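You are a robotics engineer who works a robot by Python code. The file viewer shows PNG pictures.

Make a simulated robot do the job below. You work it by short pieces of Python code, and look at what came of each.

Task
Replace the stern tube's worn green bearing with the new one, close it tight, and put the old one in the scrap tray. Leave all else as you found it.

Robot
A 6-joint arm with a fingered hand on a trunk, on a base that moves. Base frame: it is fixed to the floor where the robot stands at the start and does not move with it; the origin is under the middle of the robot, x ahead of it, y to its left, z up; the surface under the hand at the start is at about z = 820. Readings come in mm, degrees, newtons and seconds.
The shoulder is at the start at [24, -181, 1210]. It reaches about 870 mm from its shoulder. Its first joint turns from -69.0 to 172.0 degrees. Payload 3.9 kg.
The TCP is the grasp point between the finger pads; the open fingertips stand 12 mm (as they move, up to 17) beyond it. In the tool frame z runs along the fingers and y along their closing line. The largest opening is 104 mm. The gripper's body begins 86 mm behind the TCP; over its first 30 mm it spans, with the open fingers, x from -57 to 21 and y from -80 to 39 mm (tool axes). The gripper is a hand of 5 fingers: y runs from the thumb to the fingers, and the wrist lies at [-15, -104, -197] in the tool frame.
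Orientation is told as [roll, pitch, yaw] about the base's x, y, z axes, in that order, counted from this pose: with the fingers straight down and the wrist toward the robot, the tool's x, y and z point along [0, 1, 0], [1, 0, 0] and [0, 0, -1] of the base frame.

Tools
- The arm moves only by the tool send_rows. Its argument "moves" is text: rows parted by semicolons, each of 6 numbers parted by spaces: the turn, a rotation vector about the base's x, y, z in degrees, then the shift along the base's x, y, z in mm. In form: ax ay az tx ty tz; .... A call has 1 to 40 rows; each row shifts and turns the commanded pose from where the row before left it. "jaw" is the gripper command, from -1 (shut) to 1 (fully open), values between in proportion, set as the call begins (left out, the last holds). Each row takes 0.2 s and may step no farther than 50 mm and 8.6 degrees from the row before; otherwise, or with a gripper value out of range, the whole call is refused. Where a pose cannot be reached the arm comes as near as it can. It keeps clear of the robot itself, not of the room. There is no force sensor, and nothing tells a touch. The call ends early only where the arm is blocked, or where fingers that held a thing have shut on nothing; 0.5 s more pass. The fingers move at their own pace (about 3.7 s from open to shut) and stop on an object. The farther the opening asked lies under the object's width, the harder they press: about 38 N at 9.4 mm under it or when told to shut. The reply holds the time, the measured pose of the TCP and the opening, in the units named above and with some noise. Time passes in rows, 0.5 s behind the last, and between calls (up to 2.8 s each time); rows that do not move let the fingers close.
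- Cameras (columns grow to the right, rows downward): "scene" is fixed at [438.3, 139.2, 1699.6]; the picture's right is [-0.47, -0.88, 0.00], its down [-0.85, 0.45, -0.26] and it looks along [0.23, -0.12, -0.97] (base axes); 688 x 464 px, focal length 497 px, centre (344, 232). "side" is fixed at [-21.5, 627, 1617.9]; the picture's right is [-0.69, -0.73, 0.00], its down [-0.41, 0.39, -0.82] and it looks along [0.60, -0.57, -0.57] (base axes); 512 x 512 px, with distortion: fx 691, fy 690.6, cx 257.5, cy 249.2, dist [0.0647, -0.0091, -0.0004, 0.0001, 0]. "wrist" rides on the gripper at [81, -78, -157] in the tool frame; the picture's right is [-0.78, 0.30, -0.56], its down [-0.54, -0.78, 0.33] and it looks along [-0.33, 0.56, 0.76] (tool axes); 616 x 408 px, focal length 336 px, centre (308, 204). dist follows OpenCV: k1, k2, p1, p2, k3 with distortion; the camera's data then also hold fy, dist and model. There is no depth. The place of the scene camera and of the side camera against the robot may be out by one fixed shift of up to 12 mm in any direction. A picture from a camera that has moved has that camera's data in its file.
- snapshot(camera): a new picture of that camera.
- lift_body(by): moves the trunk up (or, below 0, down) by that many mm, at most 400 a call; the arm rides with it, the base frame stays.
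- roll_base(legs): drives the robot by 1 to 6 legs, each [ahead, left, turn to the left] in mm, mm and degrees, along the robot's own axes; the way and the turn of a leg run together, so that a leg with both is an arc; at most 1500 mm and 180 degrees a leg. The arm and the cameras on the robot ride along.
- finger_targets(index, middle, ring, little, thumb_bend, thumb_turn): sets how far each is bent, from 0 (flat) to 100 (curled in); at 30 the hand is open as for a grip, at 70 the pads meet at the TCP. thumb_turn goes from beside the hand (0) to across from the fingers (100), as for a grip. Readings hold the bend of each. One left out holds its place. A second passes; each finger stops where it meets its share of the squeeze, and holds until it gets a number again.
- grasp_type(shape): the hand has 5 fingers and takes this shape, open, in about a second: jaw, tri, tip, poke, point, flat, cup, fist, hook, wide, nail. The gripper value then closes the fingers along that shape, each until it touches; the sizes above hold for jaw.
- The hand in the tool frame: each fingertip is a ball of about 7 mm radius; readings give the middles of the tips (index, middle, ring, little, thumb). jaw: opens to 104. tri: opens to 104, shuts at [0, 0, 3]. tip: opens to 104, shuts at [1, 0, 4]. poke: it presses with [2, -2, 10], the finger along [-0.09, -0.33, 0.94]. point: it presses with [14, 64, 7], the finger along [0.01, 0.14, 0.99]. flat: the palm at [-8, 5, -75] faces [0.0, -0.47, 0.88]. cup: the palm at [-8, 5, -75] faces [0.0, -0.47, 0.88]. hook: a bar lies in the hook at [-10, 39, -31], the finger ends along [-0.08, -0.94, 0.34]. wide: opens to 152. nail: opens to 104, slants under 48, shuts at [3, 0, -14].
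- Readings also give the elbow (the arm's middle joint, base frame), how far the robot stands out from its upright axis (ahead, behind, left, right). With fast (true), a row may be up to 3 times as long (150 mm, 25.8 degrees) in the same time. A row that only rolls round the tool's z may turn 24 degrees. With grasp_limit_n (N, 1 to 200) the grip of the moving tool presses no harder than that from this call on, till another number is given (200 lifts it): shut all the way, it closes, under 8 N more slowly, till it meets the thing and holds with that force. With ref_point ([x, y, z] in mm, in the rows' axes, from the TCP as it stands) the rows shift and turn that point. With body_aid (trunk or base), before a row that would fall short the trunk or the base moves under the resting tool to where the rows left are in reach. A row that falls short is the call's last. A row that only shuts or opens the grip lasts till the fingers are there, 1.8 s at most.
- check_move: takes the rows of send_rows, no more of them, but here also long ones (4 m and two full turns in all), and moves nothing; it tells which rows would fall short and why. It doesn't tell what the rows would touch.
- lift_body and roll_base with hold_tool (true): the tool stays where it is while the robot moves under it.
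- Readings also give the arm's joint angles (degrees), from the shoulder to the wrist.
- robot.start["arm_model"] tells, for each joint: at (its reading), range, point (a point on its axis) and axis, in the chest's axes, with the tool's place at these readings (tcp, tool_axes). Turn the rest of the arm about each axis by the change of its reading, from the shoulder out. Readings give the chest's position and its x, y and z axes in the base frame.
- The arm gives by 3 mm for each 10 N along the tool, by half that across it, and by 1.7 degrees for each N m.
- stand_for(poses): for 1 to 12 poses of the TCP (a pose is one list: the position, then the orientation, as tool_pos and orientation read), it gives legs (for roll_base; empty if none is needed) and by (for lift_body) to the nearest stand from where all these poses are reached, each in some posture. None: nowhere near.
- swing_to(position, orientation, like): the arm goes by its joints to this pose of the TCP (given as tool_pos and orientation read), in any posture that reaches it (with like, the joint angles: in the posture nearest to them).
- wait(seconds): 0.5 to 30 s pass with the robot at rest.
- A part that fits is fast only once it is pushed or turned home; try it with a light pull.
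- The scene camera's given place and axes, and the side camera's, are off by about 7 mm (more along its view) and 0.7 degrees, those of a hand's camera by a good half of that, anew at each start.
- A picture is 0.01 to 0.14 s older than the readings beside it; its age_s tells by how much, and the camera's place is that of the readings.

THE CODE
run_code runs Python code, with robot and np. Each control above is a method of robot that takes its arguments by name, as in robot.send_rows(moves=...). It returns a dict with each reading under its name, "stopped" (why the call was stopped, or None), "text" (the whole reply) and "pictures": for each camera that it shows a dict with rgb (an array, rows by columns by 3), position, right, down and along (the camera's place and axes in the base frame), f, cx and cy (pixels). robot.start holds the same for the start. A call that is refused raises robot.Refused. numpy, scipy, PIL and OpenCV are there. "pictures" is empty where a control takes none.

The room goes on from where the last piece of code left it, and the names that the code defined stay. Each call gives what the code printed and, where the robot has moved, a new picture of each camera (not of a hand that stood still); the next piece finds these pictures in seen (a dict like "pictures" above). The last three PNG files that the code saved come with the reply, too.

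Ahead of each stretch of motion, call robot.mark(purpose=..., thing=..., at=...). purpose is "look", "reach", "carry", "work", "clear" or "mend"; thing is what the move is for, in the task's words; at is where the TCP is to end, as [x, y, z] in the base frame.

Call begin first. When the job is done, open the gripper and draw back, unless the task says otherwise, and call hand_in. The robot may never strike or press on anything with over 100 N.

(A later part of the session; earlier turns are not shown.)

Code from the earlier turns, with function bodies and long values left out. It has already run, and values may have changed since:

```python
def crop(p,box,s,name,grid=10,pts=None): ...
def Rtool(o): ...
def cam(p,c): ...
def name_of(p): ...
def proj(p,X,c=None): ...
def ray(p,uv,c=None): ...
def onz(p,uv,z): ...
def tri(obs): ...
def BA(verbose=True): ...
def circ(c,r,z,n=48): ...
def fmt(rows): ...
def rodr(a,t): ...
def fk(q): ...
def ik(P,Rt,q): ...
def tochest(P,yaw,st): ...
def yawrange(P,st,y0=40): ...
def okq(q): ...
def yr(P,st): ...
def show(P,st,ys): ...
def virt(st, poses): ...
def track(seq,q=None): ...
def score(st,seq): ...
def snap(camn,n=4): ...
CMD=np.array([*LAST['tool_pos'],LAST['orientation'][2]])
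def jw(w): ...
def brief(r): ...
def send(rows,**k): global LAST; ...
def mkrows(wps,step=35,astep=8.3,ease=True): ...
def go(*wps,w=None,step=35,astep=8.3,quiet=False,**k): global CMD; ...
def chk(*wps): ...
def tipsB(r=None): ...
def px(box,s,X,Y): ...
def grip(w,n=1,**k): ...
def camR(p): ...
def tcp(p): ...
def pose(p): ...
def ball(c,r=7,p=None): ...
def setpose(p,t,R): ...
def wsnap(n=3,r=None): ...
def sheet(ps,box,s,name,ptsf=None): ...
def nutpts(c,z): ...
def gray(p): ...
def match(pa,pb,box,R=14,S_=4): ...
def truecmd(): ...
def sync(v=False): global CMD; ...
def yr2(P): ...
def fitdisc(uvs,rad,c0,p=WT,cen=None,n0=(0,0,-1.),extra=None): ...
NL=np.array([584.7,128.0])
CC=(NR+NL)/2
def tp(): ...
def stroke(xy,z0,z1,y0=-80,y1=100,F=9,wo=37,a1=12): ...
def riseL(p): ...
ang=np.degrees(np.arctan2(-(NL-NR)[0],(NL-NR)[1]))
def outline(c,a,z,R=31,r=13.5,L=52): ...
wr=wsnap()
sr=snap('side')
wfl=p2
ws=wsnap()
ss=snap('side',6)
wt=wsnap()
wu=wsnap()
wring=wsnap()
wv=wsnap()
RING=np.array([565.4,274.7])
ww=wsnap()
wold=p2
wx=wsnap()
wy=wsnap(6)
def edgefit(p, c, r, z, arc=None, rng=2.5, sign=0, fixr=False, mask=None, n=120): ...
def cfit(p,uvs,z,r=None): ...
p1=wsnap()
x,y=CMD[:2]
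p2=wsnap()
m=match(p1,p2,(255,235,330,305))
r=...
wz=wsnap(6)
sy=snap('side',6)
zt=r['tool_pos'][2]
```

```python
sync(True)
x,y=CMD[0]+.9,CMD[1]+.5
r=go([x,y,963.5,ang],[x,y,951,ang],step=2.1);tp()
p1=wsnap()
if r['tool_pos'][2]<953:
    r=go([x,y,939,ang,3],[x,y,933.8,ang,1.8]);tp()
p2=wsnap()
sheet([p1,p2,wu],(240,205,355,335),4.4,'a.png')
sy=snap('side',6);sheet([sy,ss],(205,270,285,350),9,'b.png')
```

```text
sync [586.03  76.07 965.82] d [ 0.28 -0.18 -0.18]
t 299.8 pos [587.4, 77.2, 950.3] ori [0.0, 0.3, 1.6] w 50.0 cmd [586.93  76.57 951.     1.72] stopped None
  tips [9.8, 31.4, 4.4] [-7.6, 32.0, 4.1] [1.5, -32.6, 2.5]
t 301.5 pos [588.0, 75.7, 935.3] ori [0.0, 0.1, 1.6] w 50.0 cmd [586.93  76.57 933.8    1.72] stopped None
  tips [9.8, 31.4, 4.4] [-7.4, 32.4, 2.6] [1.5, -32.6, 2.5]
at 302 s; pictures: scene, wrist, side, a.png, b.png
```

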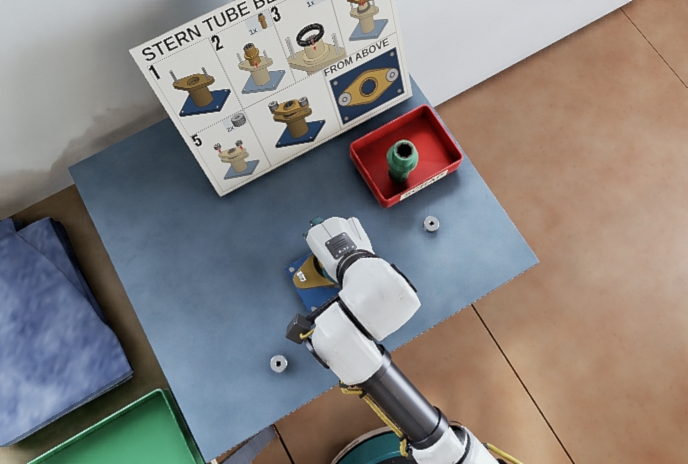

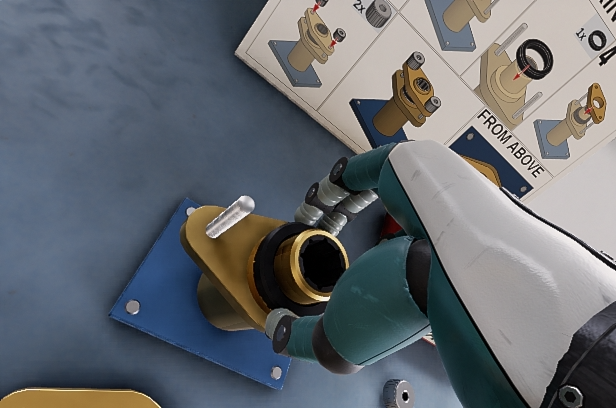

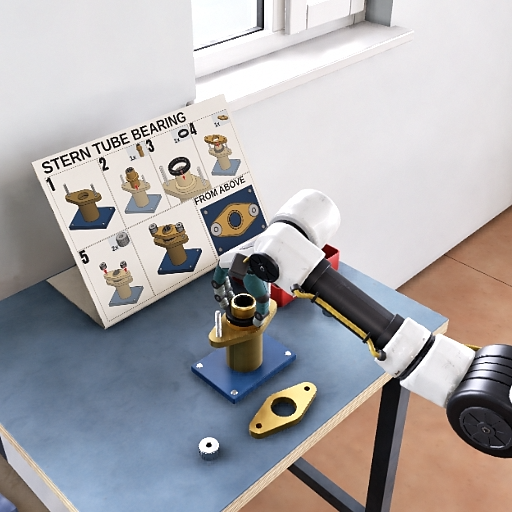

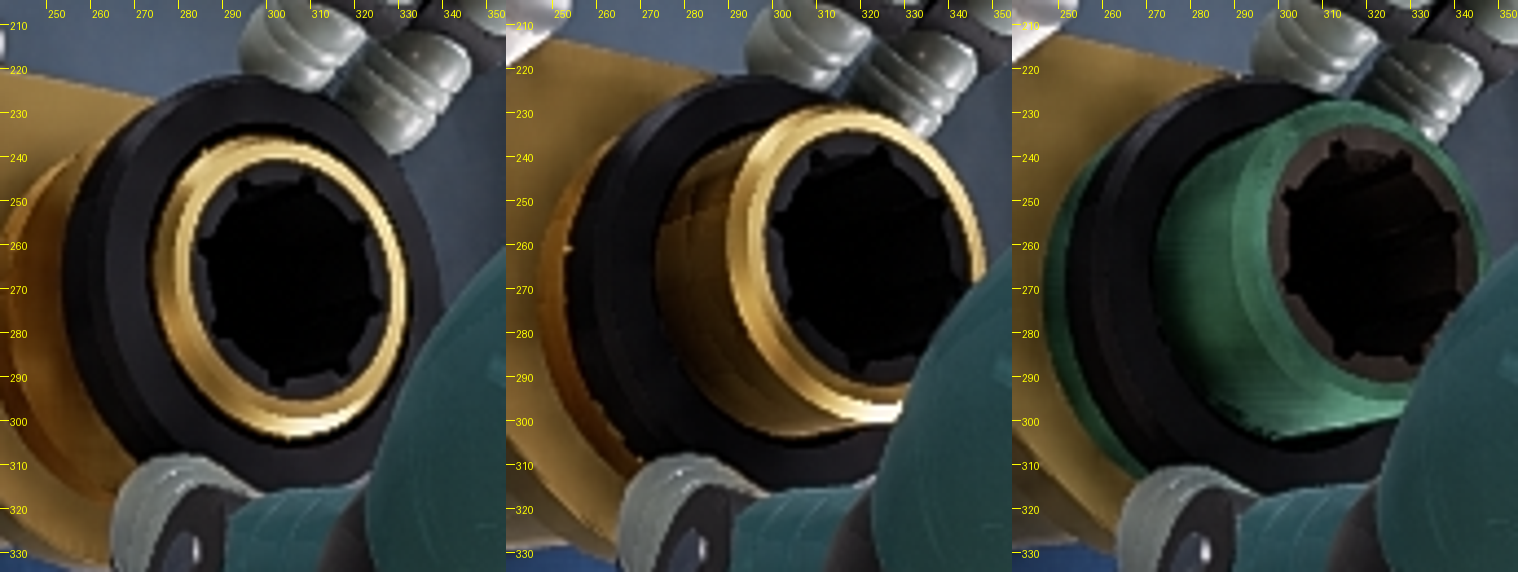

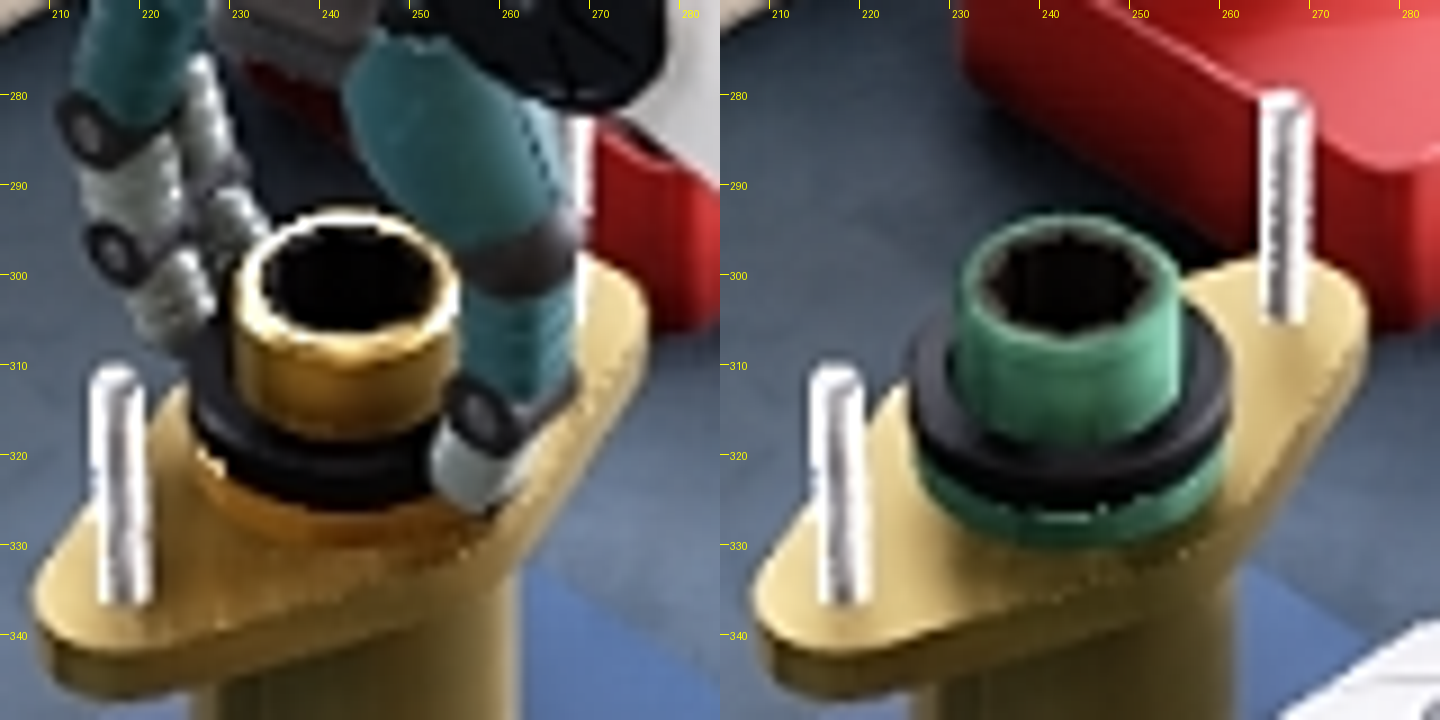

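```python
print('ws big',edgefit(ws,[472.5,98.6],19.5,831,sign=1,arc=(60,220),fixr=True),'left',edgefit(ws,[471.7,150.6],4.8,831,sign=1,rng=2))
print('wx right',onz(wx,(68,245.5),831),edgefit(wx,onz(wx,(68,245.5),831),4.8,831,sign=1,rng=2))
print('wy left',edgefit(wy,[471.7,150.6],4.8,831,sign=1,rng=2),edgefit(wold,[471.7,150.6],4.8,831,sign=1,rng=2))
T=tcp(wfl)[0];print('in hand',edgefit(wfl,CC,19.5,T[2]-2,sign=1,arc=(60,220),fixr=True),edgefit(wfl,NL,4.8,T[2]-2,sign=1,rng=2),T)
robot.mark(purpose='clear',thing='black seal ring',at=[*CC,985])
r=grip(73);sync(True)
r=go([*CC,985,ang,17])
robot.mark(purpose='reach',thing='flange of the stern tube',at=[473,99,832.5])
FL=np.array([473.2,98.8])
r=go([520,90,992,ang],[478,98,965,ang],[*FL,930,ang],[*FL,862,ang],[*FL,850,ang,7])
p1=wsnap(6)
print('big',edgefit(p1,FL,19.5,831,sign=1,arc=(60,220),fixr=True),'left',edgefit(p1,[471.7,150.6],4.8,831,sign=1,rng=2))
crop(p1,(170,180,360,350),5,'a.png',pts=proj(p1,outline(FL,ang,831,29)))
crop(p1,(370,0,616,190),5,'b.png')
```

```text
ws big (array([473.16,  98.47,  19.5 ]), 0.08, 120) left (array([471.95, 150.57,   4.51]), 0.09, 120)
wx right [475.55  47.95 831.  ] (array([475.65,  47.87,   4.49]), 0.05, 120)
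wy left (array([473.3 , 152.34,   4.45]), 0.1, 88) (array([472.28, 151.65,   4.33]), 0.07, 103)
in hand (array([587.  ,  77.14,  19.5 ]), 0.06, 120) (array([584.95, 128.83,   4.53]), 0.08, 120) [587.09  76.67 988.88]
t 303.1 pos [586.8, 76.7, 933.7] ori [0.0, 0.2, 1.6] w 71.3 cmd [586.93  76.57 933.8    1.72] stopped None
  tips [9.2, 44.8, 3.9] [-7.9, 43.9, 3.4] [0.4, -45.0, 2.6]
   sync [586.52  76.52 933.62] d [-0.41 -0.05 -0.18]
t 304.3 pos [587.2, 76.7, 986.5] ori [-0.1, 0.2, 1.6] w 71.3 cmd [586.25  76.25 985.     1.72] stopped None
t 306.7 pos [473.1, 99.6, 851.1] ori [0.0, 0.2, 1.6] w 71.3 cmd [473.2   98.8  850.     1.72] stopped None
big (array([474.16,  99.68,  19.5 ]), 0.06, 120) left (array([472.96, 151.76,   4.5 ]), 0.05, 97)
at 307 s; pictures: scene, wrist, side, a.png, b.png
```

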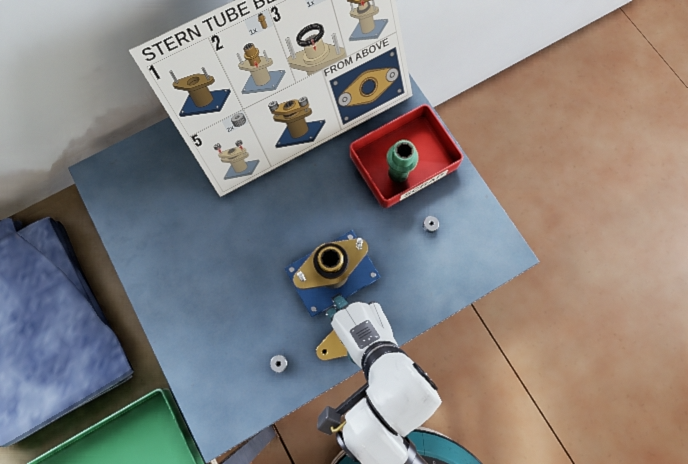

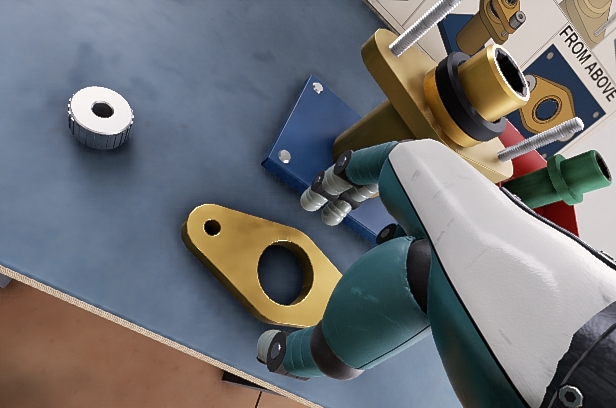

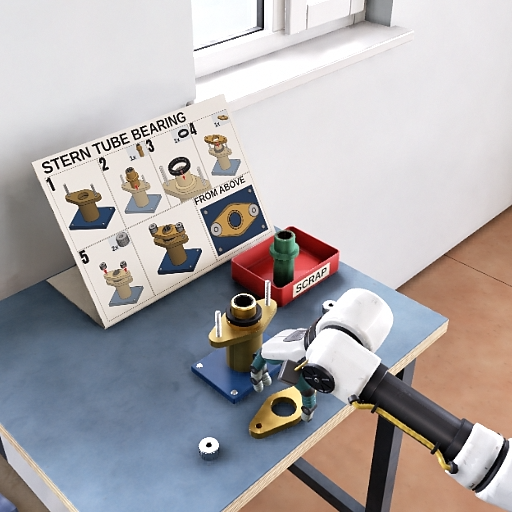

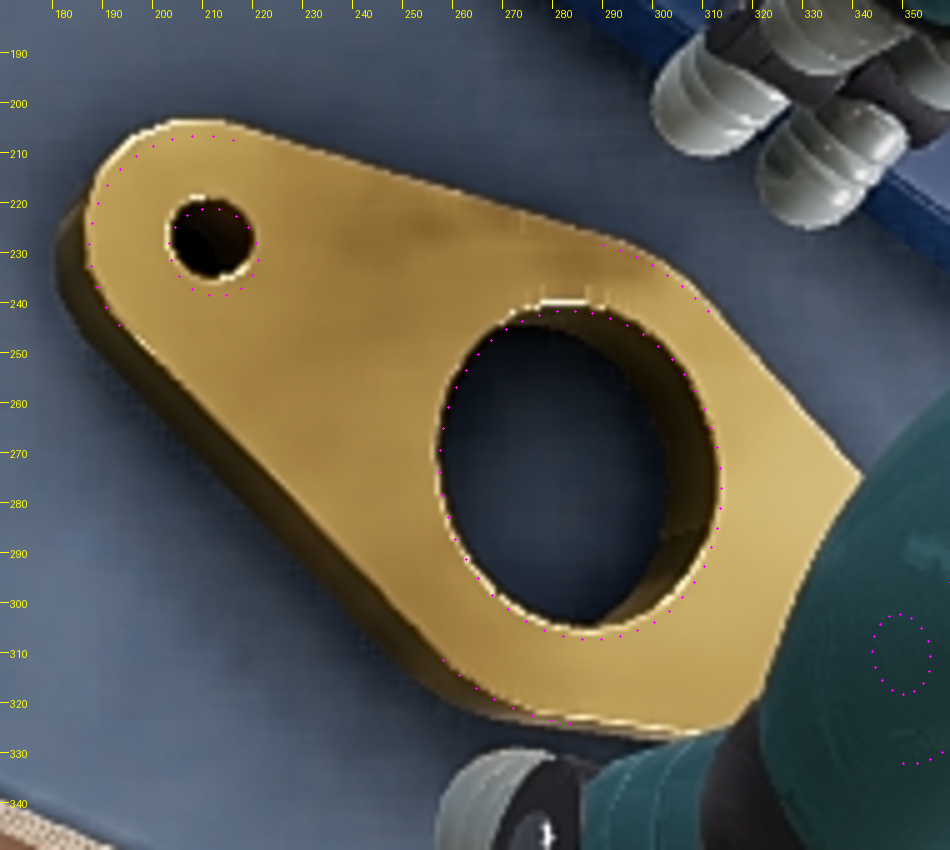

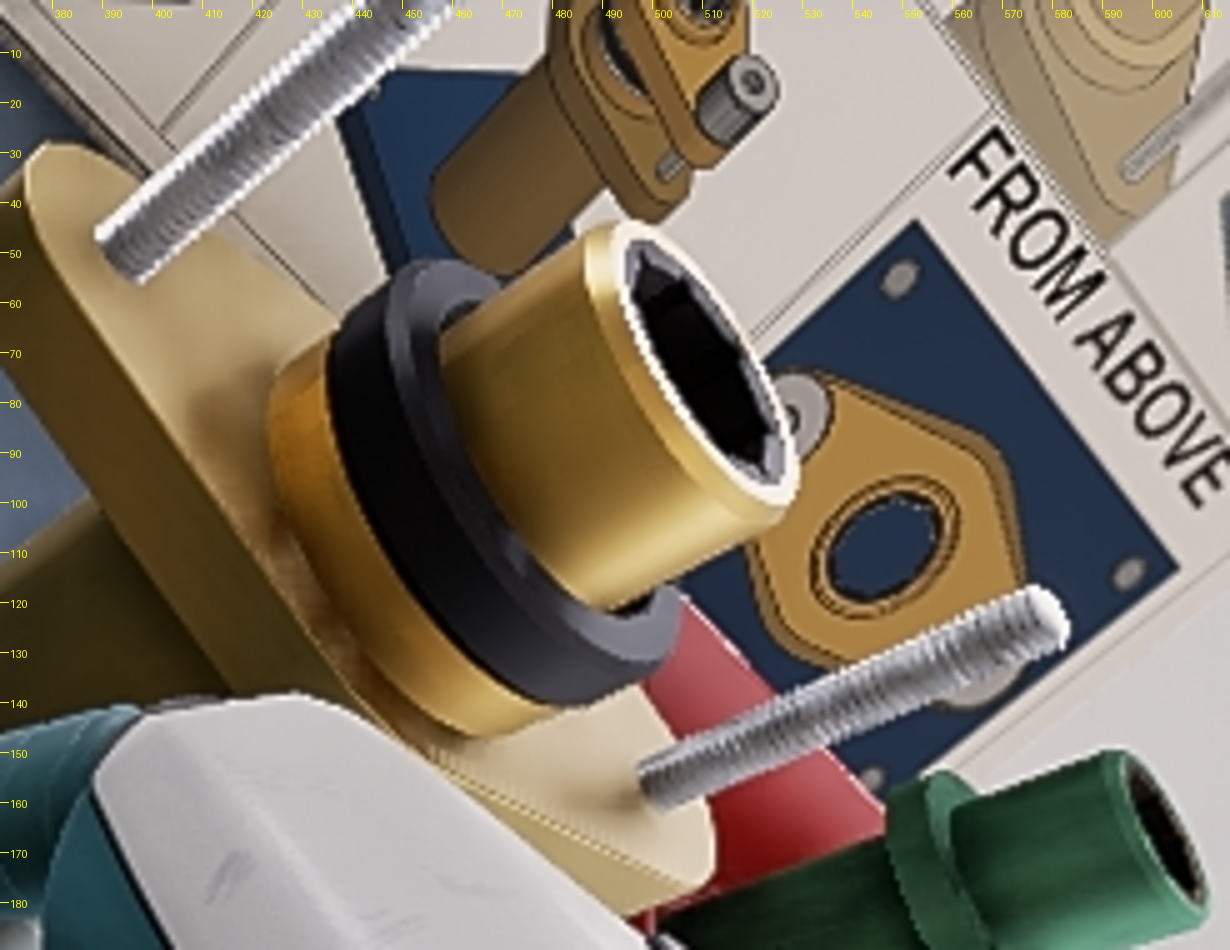

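```python
sync(True)
r=go([473.9,99.2,840,ang,6],[473.9,99.2,832.3,ang,3])
r=grip(0,grasp_limit_n=14)
p1=wsnap();print(match(wfl,p1,(192,190,236,245)));sync(True)
robot.mark(purpose='carry',thing='flange of the stern tube',at=[*CC,948])
x,y=CMD[:2]
r=go([x,y,839,ang,3.5],[x,y,860,ang,11]);tp()
p2=wsnap();m=match(p1,p2,(198,198,236,245));print(m)
assert np.linalg.norm(m[0])<3.5
r=go([x,y,955,ang,28],[495,96,988,ang,22],[570,79,992,ang,28],[*CC,988,ang,10],[*CC,980,ang,3]);tp()
wA=wsnap(6);sy=snap('side',6)
crop(wA,(170,180,360,350),5.5,'a.png',pts=proj(wA,np.vstack([outline(CC,ang,r['tool_pos'][2]-2,29),circ(CC,15,951.7)])))
crop(sy,(195,250,290,345),10,'b.png',pts=proj(sy,outline(CC,ang,r['tool_pos'][2]-2,29)))
```

```text
sync [473.22  98.76 849.74] d [ 0.02 -0.04 -0.26]
t 308.2 pos [473.8, 98.6, 832.1] ori [0.0, 0.2, 1.6] w 71.3 cmd [473.9   99.2  832.3    1.72] stopped None
t 309.9 pos [473.3, 98.7, 832.3] ori [0.0, 0.2, 1.6] w 51.1 cmd [473.9   99.2  832.3    1.72] stopped None
  tips [9.0, 33.1, 4.1] [-9.5, 32.7, 3.5] [0.0, -35.1, 2.9]
(array([ 1.  , -3.25]), 0.93)
   sync [473.83  99.45 832.1 ] d [-0.07  0.25 -0.2 ]
t 311.3 pos [475.8, 99.7, 860.6] ori [0.0, 0.1, 1.6] w 51.0 cmd [473.83  99.45 860.     1.72] stopped None
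  tips [9.0, 33.1, 4.1] [-9.1, 32.2, 4.5] [0.0, -35.1, 2.9]
(array([-0.25, -0.75]), 0.96)
t 315.0 pos [587.1, 76.7, 980.3] ori [0.1, -0.1, 1.6] w 50.4 cmd [586.25  76.25 980.     1.72] stopped None
  tips [9.0, 33.1, 4.1] [-8.2, 33.0, 4.0] [1.3, -35.2, 3.1]
at 315 s; pictures: scene, wrist, side, a.png, b.png
```

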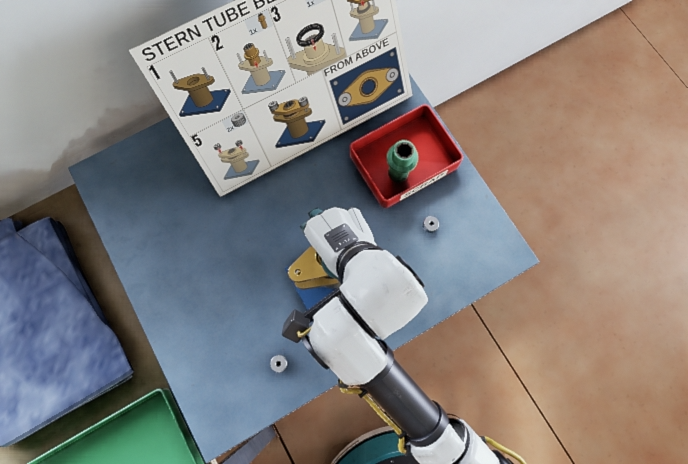

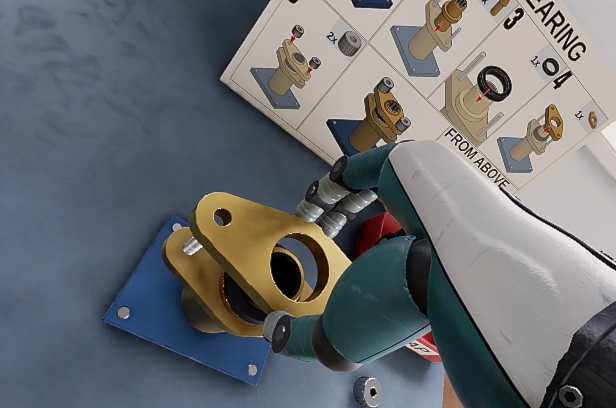

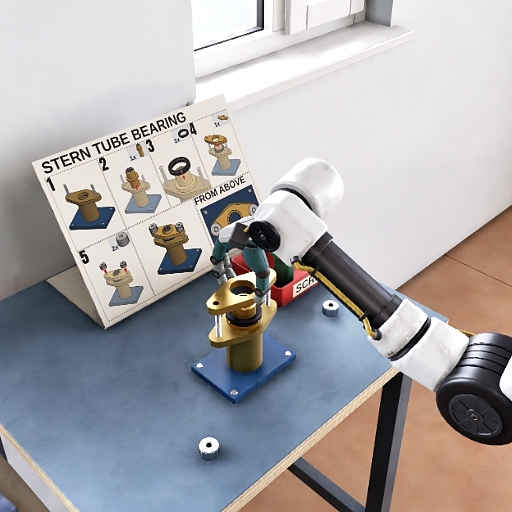

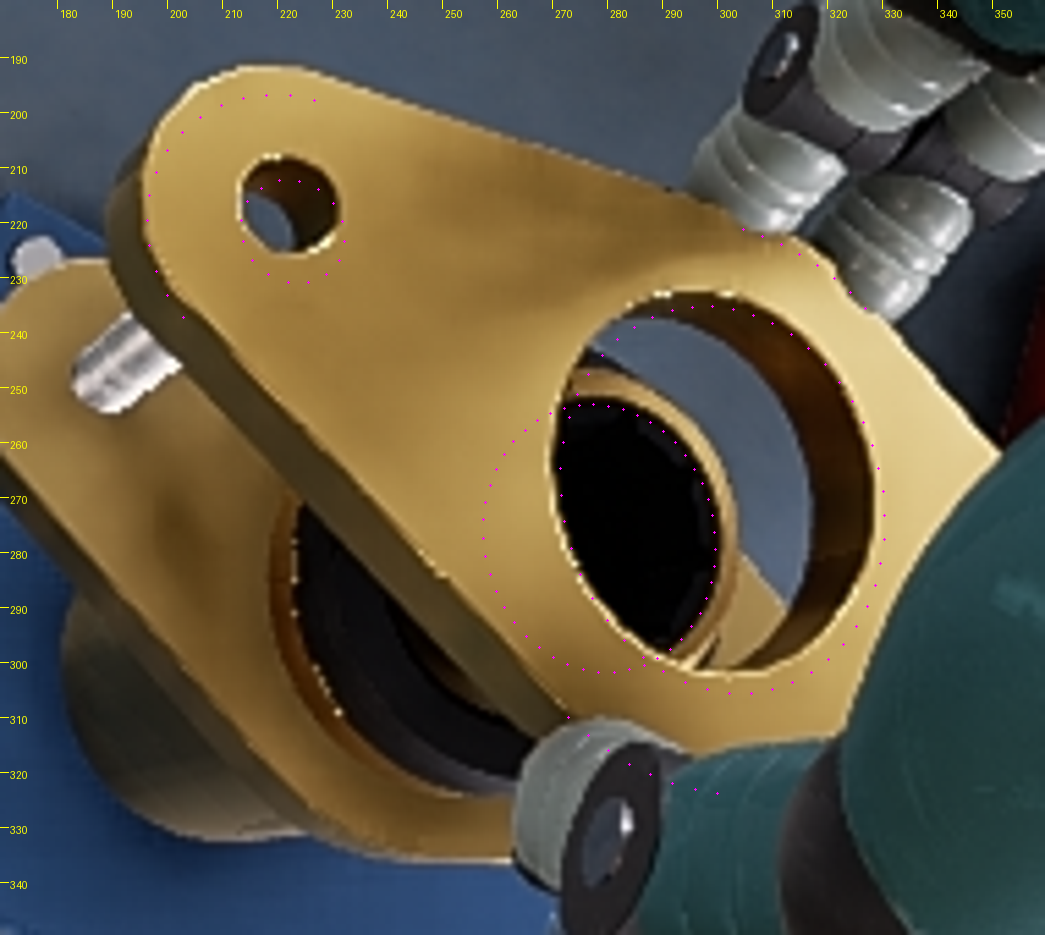

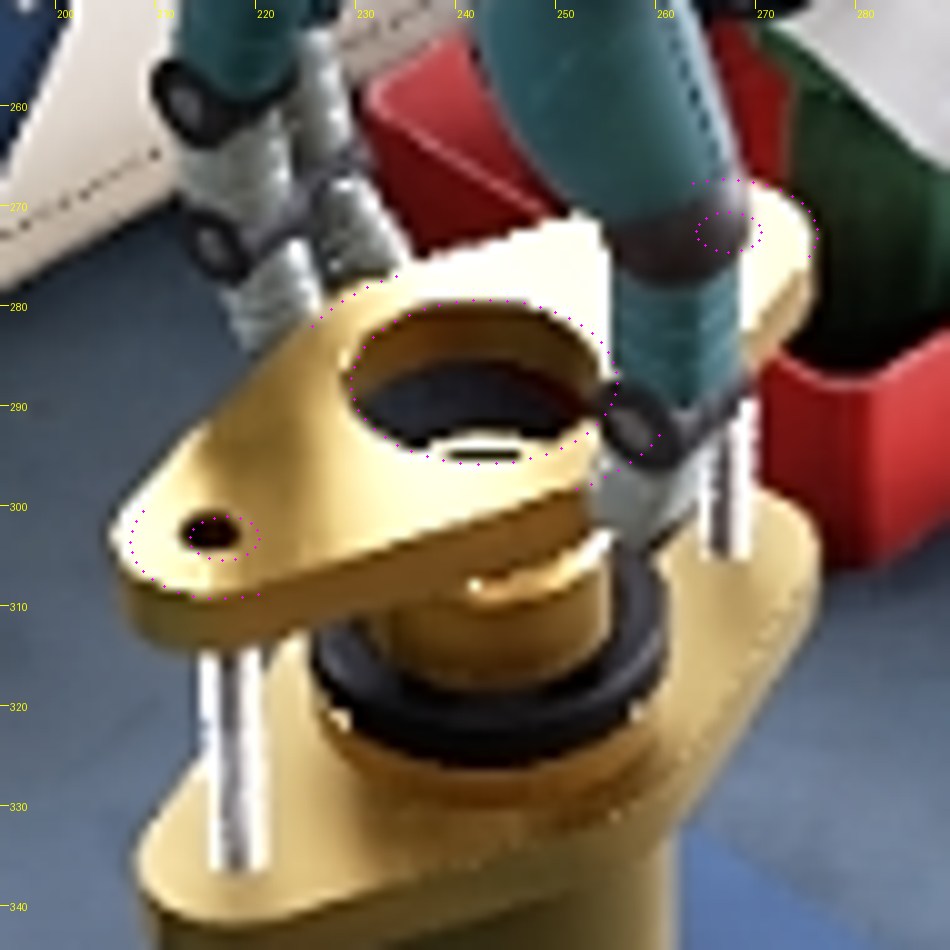

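```python
def flmeas(p,dz=2):
    z=tcp(p)[0][2]-dz
    big=edgefit(p,CC+[1,.5],19.5,z,sign=1,arc=(-100,100),fixr=True)[0][:2]
    big2=edgefit(p,CC+[1,.5],19.5,z,sign=1,arc=(-100,200))
    lh=edgefit(p,NL+[1,.7],4.5,z,sign=1,rng=2.5)[0][:2]
    br=edgefit(p,CC,26.8,917.5,arc=(100,190),fixr=True,sign=1)[0][:2]
    sb=edgefit(p,NL,4,917.5,arc=(70,200),fixr=True,sign=-1)[0][:2]
    lf=edgefit(p,NL,15.5,917.5,arc=(20,70),fixr=True)[0][:2]
    print('big',big,big2,'lefthole',lh,'angle',np.degrees(np.arctan2(-(lh-big2[0][:2])[0],(lh-big2[0][:2])[1])).round(2),'len',np.linalg.norm(lh-big2[0][:2]).round(2),'| collar',br,'stud',sb)
flmeas(wA);flmeas(wfl)
print(edgefit(wA,CC,15,951.7,sign=1,arc=(-120,30),fixr=True))
for p in (wt,ww,wz,wy,wold): print('stud',edgefit(p,NL,4,917.5,arc=(70,200),fixr=True,sign=-1)[0],'collar',edgefit(p,CC,26.8,917.5,arc=(100,190),fixr=True,sign=1)[0],'bore',edgefit(p,CC,15,951.7,sign=1,arc=(-120,30),fixr=True)[0])
```

```text
big [587.19  78.07] (array([587.42,  78.04,  19.32]), 0.07, 120) lefthole [586.74 129.81] angle 0.75 len 51.78 | collar [586.79  76.5 ] stud [584.74 127.72]
big [586.23  77.39] (array([586.65,  77.34,  19.17]), 0.11, 120) lefthole [584.97 128.81] angle 1.86 len 51.5 | collar [588.47  75.27] stud [585.45 128.12]
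(array([587.31,  75.86,  15.  ]), 0.05, 120)
stud [584.37 128.16   4.  ] collar [586.18  76.9   26.8 ] bore [584.15  75.16  15.  ]
stud [583.19 126.74   4.  ] collar [585.31  76.9   26.8 ] bore [586.44  75.94  15.  ]
stud [585.62 127.81   4.  ] collar [586.75  76.75  26.8 ] bore [587.63  75.93  15.  ]
stud [585.63 128.17   4.  ] collar [584.29  73.91  26.8 ] bore [587.23  76.45  15.  ]
stud [584.45 126.15   4.  ] collar [586.77  76.02  26.8 ] bore [586.28  76.19  15.  ]
at 315 s; pictures: none, as the robot has not moved
```

```python
sync(True)
x,y=CMD[0]-.5,CMD[1]-1.3;a=ang+1.05
r=go([x,y,978,a]);p0=wsnap();flmeas(p0)
r=go([x,y,966,a],step=1.8);tp()
p1=wsnap();m=match(wA,p1,(192,190,212,245));print(m)
sheet([p0,p1],(180,180,360,350),4.2,'a.png')
sy=snap('side',6);crop(sy,(195,250,290,345),10,'b.png',pts=proj(sy,outline(CC,ang,r['tool_pos'][2]-2,29)))
```

```text
sync [586.33  75.85 980.18] d [ 0.08 -0.4   0.18]
t 315.7 pos [585.5, 73.5, 979.3] ori [0.2, 0.0, 2.5] w 50.4 cmd [585.83  74.55 978.     2.77] stopped None
big [585.63  75.32] (array([585.93,  75.27,  19.27]), 0.08, 118) lefthole [584.33 126.94] angle 1.77 len 51.69 | collar [587.05  75.13] stud [584.14 125.85]
t 317.4 pos [586.6, 73.7, 965.9] ori [0.2, 0.0, 2.5] w 50.3 cmd [585.83  74.55 966.     2.77] stopped None
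  tips [9.0, 33.1, 4.1] [-8.2, 33.0, 4.0] [0.5, -35.1, 2.9]
(array([0.  , 0.75]), 0.94)
at 317 s; pictures: scene, wrist, side, a.png, b.png
```

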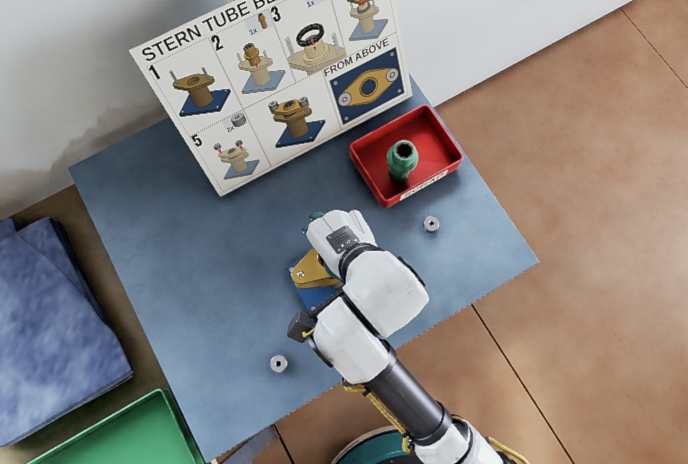

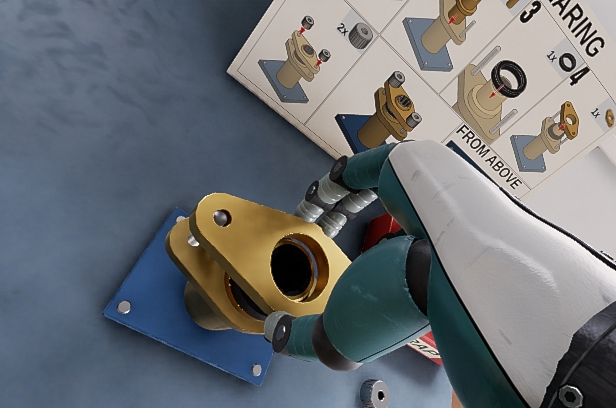

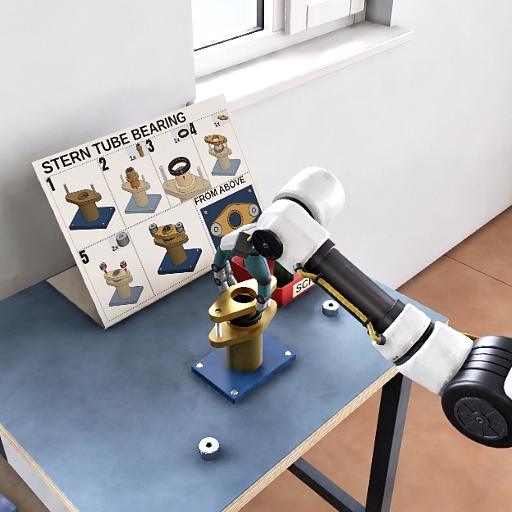

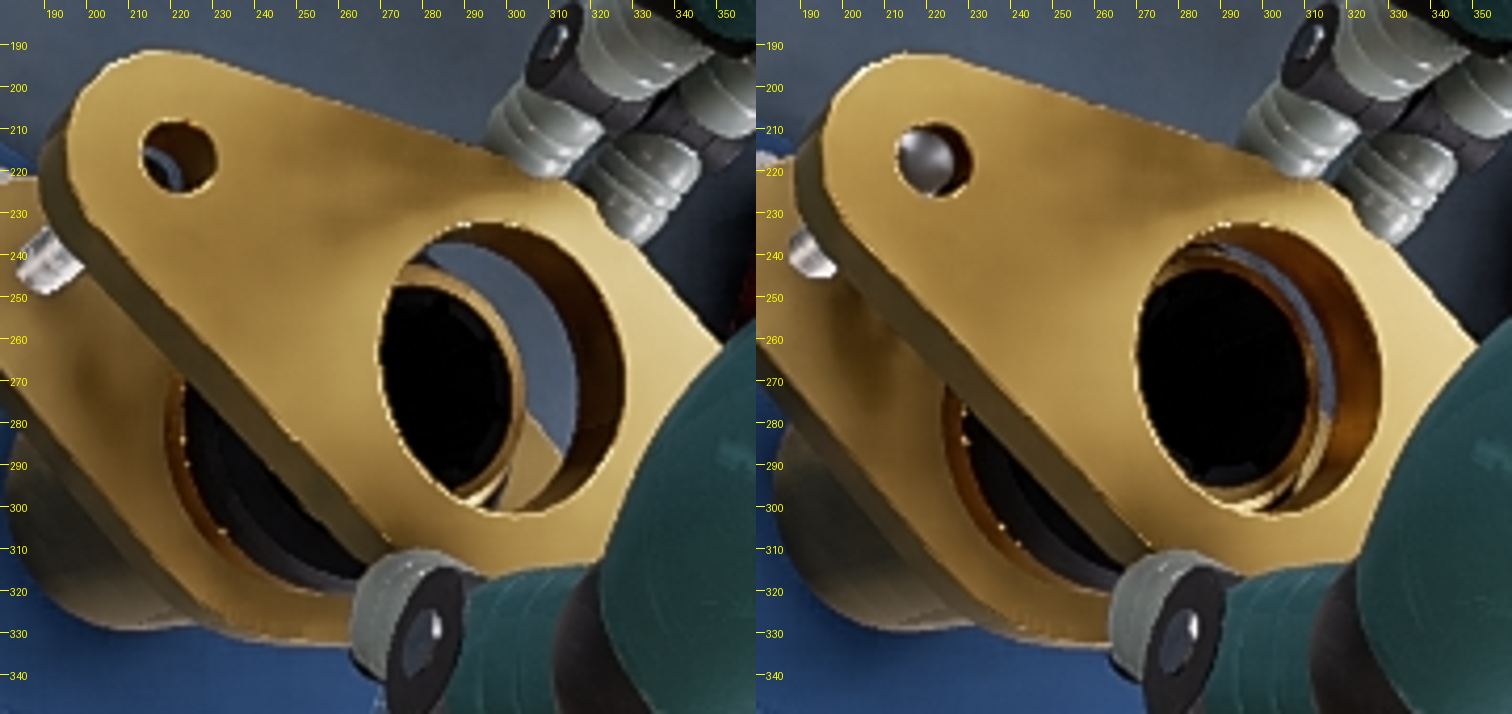

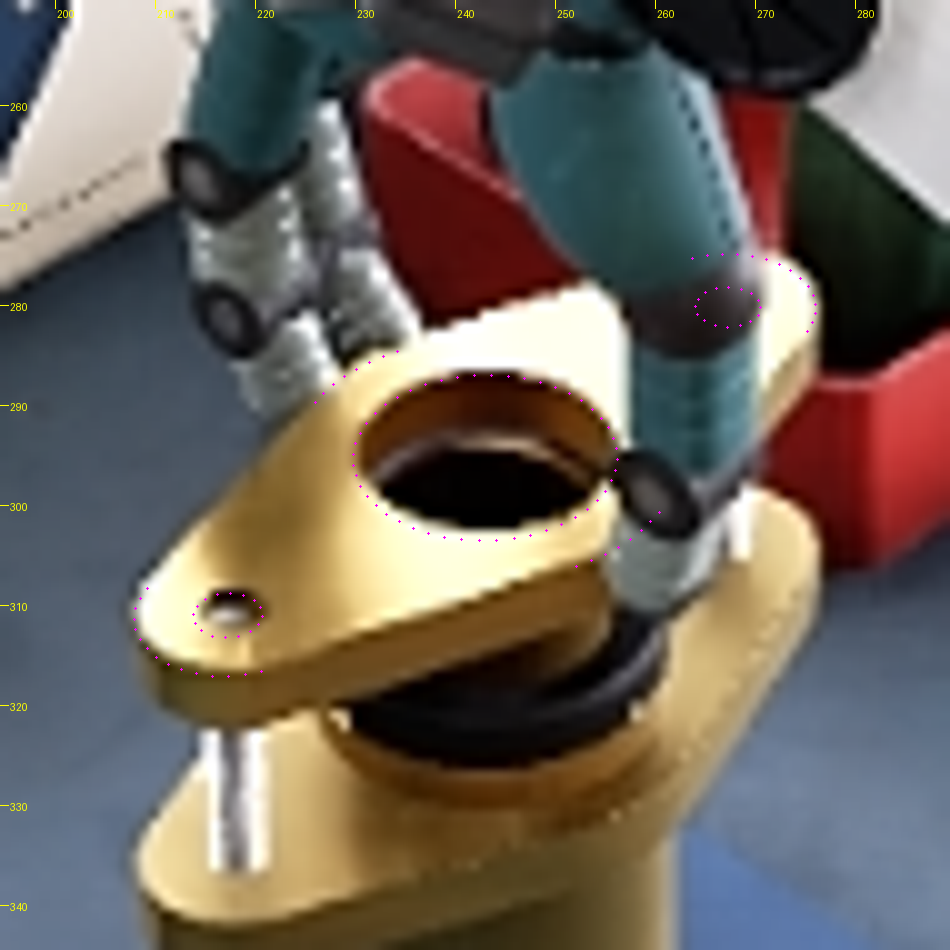

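```python
r=go([x,y+.3,956,a],step=2);tp()
p0=wsnap();m=match(p1,p0,(192,190,212,245));print(m)
if r['tool_pos'][2]<958.5 and np.linalg.norm(m[0])<2.5:
    r=go([x,y+.3,946.3,a],step=2);tp()
p2=wsnap();print(match(p1,p2,(192,190,212,245)))
sheet([wr,p2],(180,180,360,350),4.2,'a.png')
sy=snap('side',6);sheet([sr,sy],(200,270,285,350),9,'b.png')
```

```text
t 319.0 pos [585.5, 76.0, 955.4] ori [0.2, 0.0, 2.5] w 50.3 cmd [585.83  74.85 956.     2.77] stopped None
  tips [9.0, 33.1, 4.1] [-8.2, 33.0, 4.0] [0.5, -35.1, 2.9]
(array([ 0.25, -0.25]), 0.89)
t 320.1 pos [584.3, 75.7, 948.6] ori [0.2, -0.1, 2.5] w 50.3 cmd [585.83  74.85 946.3    2.77] stopped None
  tips [9.0, 33.1, 4.1] [-8.2, 33.0, 4.0] [0.5, -34.0, 2.8]
(array([ 0.25, -0.5 ]), 0.87)
at 320 s; pictures: scene, wrist, side, a.png, b.png
```

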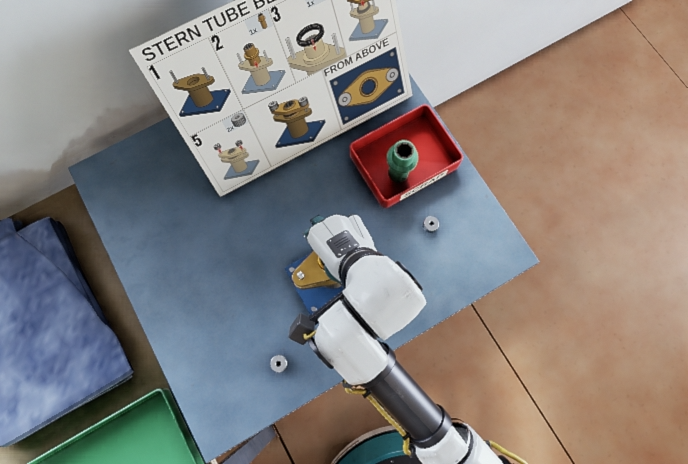

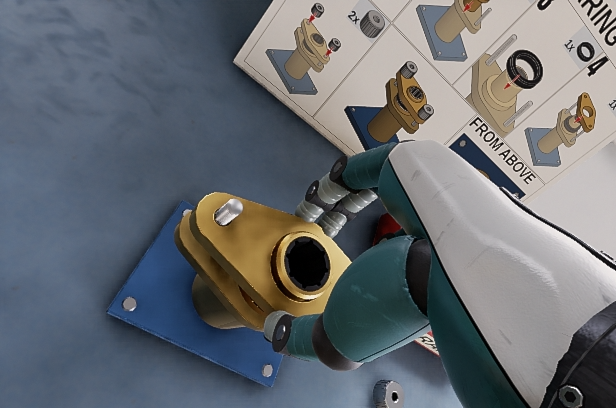

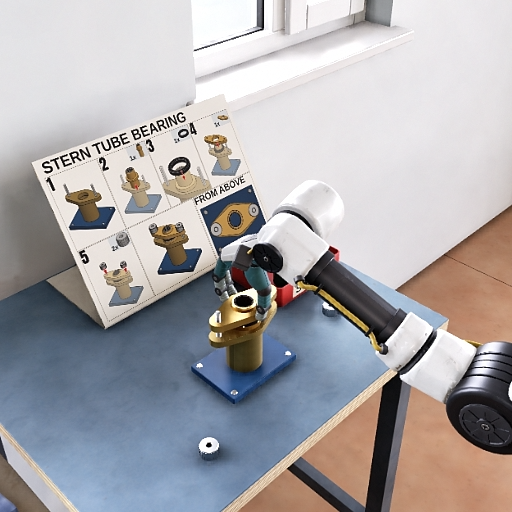

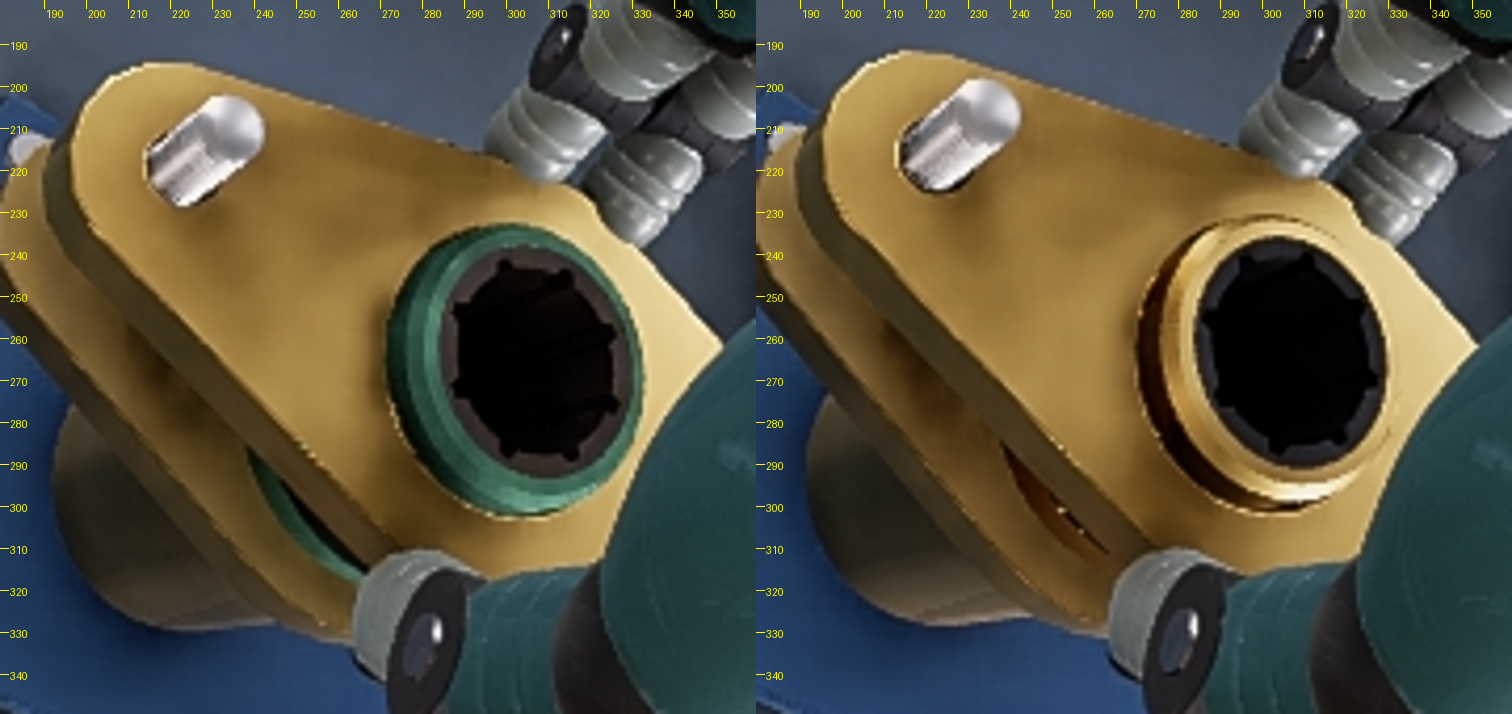

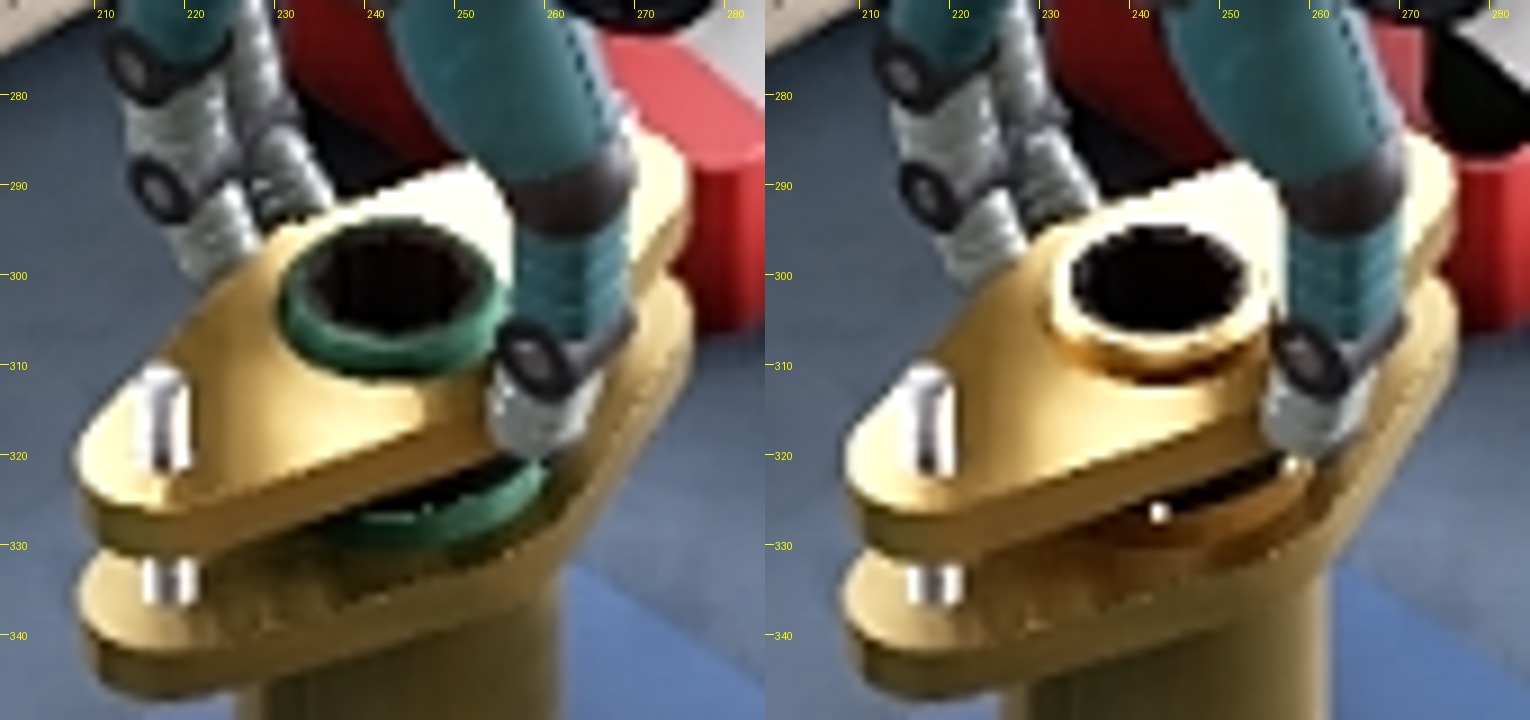

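```python
robot.mark(purpose='clear',thing='flange of the stern tube',at=[*CC,990])
r=grip(70);sync(True)
r=go([CMD[0],CMD[1],990,CMD[3],15])
robot.mark(purpose='reach',thing='left knurled nut',at=[490.7,230,833])
N2=np.array([490.7,230.0])
path=[[545,135,998,22],[497,218,960,52],[*N2,915,60],[*N2,862,60,28],[*N2,852,60,6]]
r=go(*path,w=39);tp()
p1=wsnap(6)
e=edgefit(p1,N2,13.3,836.5,arc=(-60,90),sign=-1,fixr=True);print(e,edgefit(p1,N2,4.2,836,sign=1,rng=2))
crop(p1,(242,215,345,325),7,'a.png',pts=nutpts(N2,836.5)(p1))
```

```text
t 321.4 pos [585.6, 74.7, 948.1] ori [0.2, 0.0, 2.6] w 72.3 cmd [585.83  74.85 946.3    2.77] stopped None
  tips [9.0, 41.9, 3.9] [-8.1, 41.3, 4.2] [-1.0, -43.6, 2.6]
   sync [585.8   75.44 946.33] d [-0.03  0.59  0.03]
t 322.5 pos [585.8, 74.7, 991.6] ori [0.2, 0.1, 2.5] w 71.4 cmd [585.8   75.44 990.     2.77] stopped None
t 325.5 pos [489.8, 229.3, 851.9] ori [0.1, 0.1, 60.1] w 37.8 cmd [490.7 230.  852.   60. ] stopped None
  tips [9.2, 26.8, 3.5] [-8.3, 26.5, 4.6] [0.8, -27.6, 3.6]
(array([491.63, 228.92,  13.3 ]), 0.1, 120) (array([491.62, 228.83,   4.26]), 0.06, 113)
at 326 s; pictures: scene, wrist, side, a.png
```

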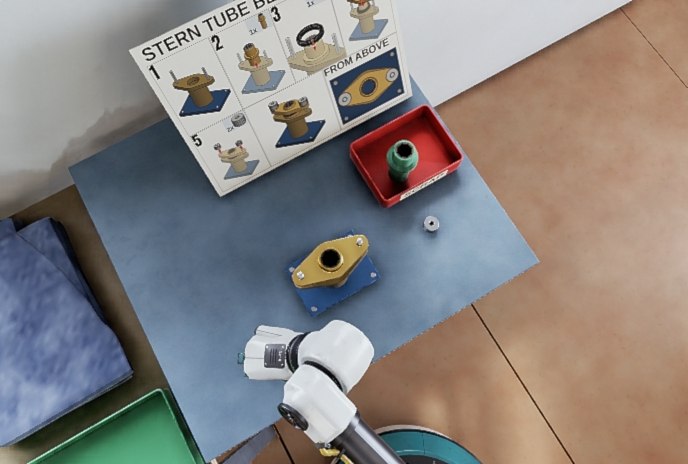

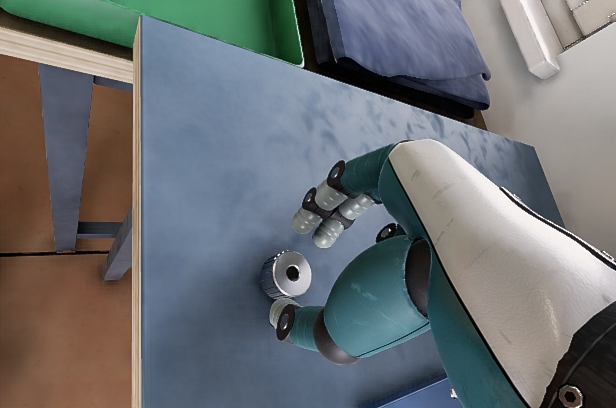

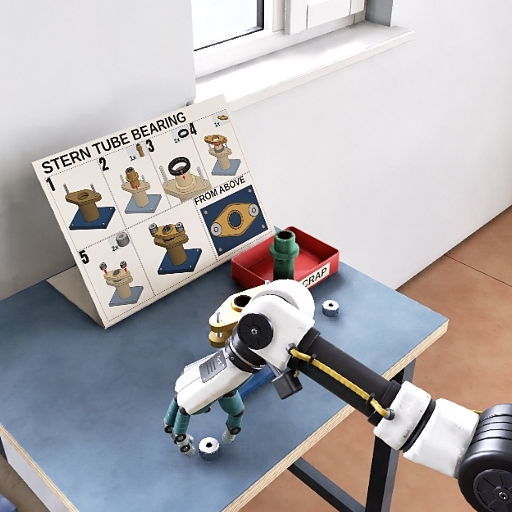

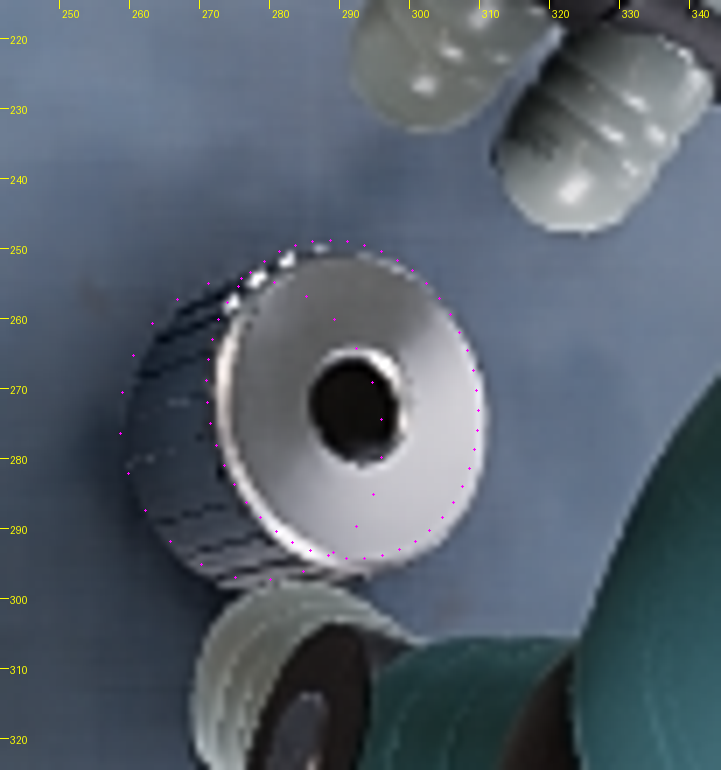

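```python
sync(True)
x,y=CMD[0]+1.0,CMD[1]-.3
r=go([x,y,840,60,6],[x,y,833.6,60,3.3])
r=grip(0,grasp_limit_n=9)
pg=wsnap(6);zg=r['tool_pos'][2];sync(True)
robot.mark(purpose='carry',thing='left knurled nut',at=[*NL,966])
x,y=CMD[:2]
path=[[x,y,840,60,3.5],[x,y,865,60,13],[493,226,950,62,30],[520,195,992,75],[*NL,997,100,20],[*NL,988,100,5],[*NL,982,100,3]]
chk(*path,[*NL,963,100])
r=go(*path);tp()
pB=wsnap(6);sy=snap('side',8)
sheet([pg,pB],(242,215,345,325),7,'a.png',lambda p:proj(p,np.vstack([circ(NL,4,947.3,16),circ(NL,13.5,947.3),circ(tcp(p)[0],13.5,tcp(p)[0][2]+3.5)])))
crop(sy,(195,280,240,340),16,'b.png',pts=proj(sy,np.vstack([circ(NL,4,947.3,16),circ(NL,13.5,r['tool_pos'][2]+3.5),circ(NL,13.5,r['tool_pos'][2]-13)])))
```

```text
sync [490.76 230.5  852.46] d [0.06 0.5  0.46]
t 326.9 pos [492.1, 229.5, 835.1] ori [0.0, 0.2, 59.9] w 37.8 cmd [491.76 230.2  833.6   60.  ] stopped None
t 328.4 pos [492.1, 229.5, 835.0] ori [-0.1, 0.1, 59.9] w 19.4 cmd [491.76 230.2  833.6   60.  ] stopped None
  tips [9.3, 15.1, 4.8] [-9.6, 15.8, 4.2] [0.3, -18.9, 2.8]
   sync [491.44 229.64 833.58] d [-0.33 -0.56 -0.02]
every row is in reach
t 332.5 pos [585.3, 128.1, 981.3] ori [0.2, -0.2, 99.8] w 17.4 cmd [584.7 128.  982.  100. ] stopped None
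  tips [9.3, 15.1, 4.8] [-9.6, 15.8, 4.2] [0.3, -18.9, 2.8]
at 332 s; pictures: scene, wrist, side, a.png, b.png
```

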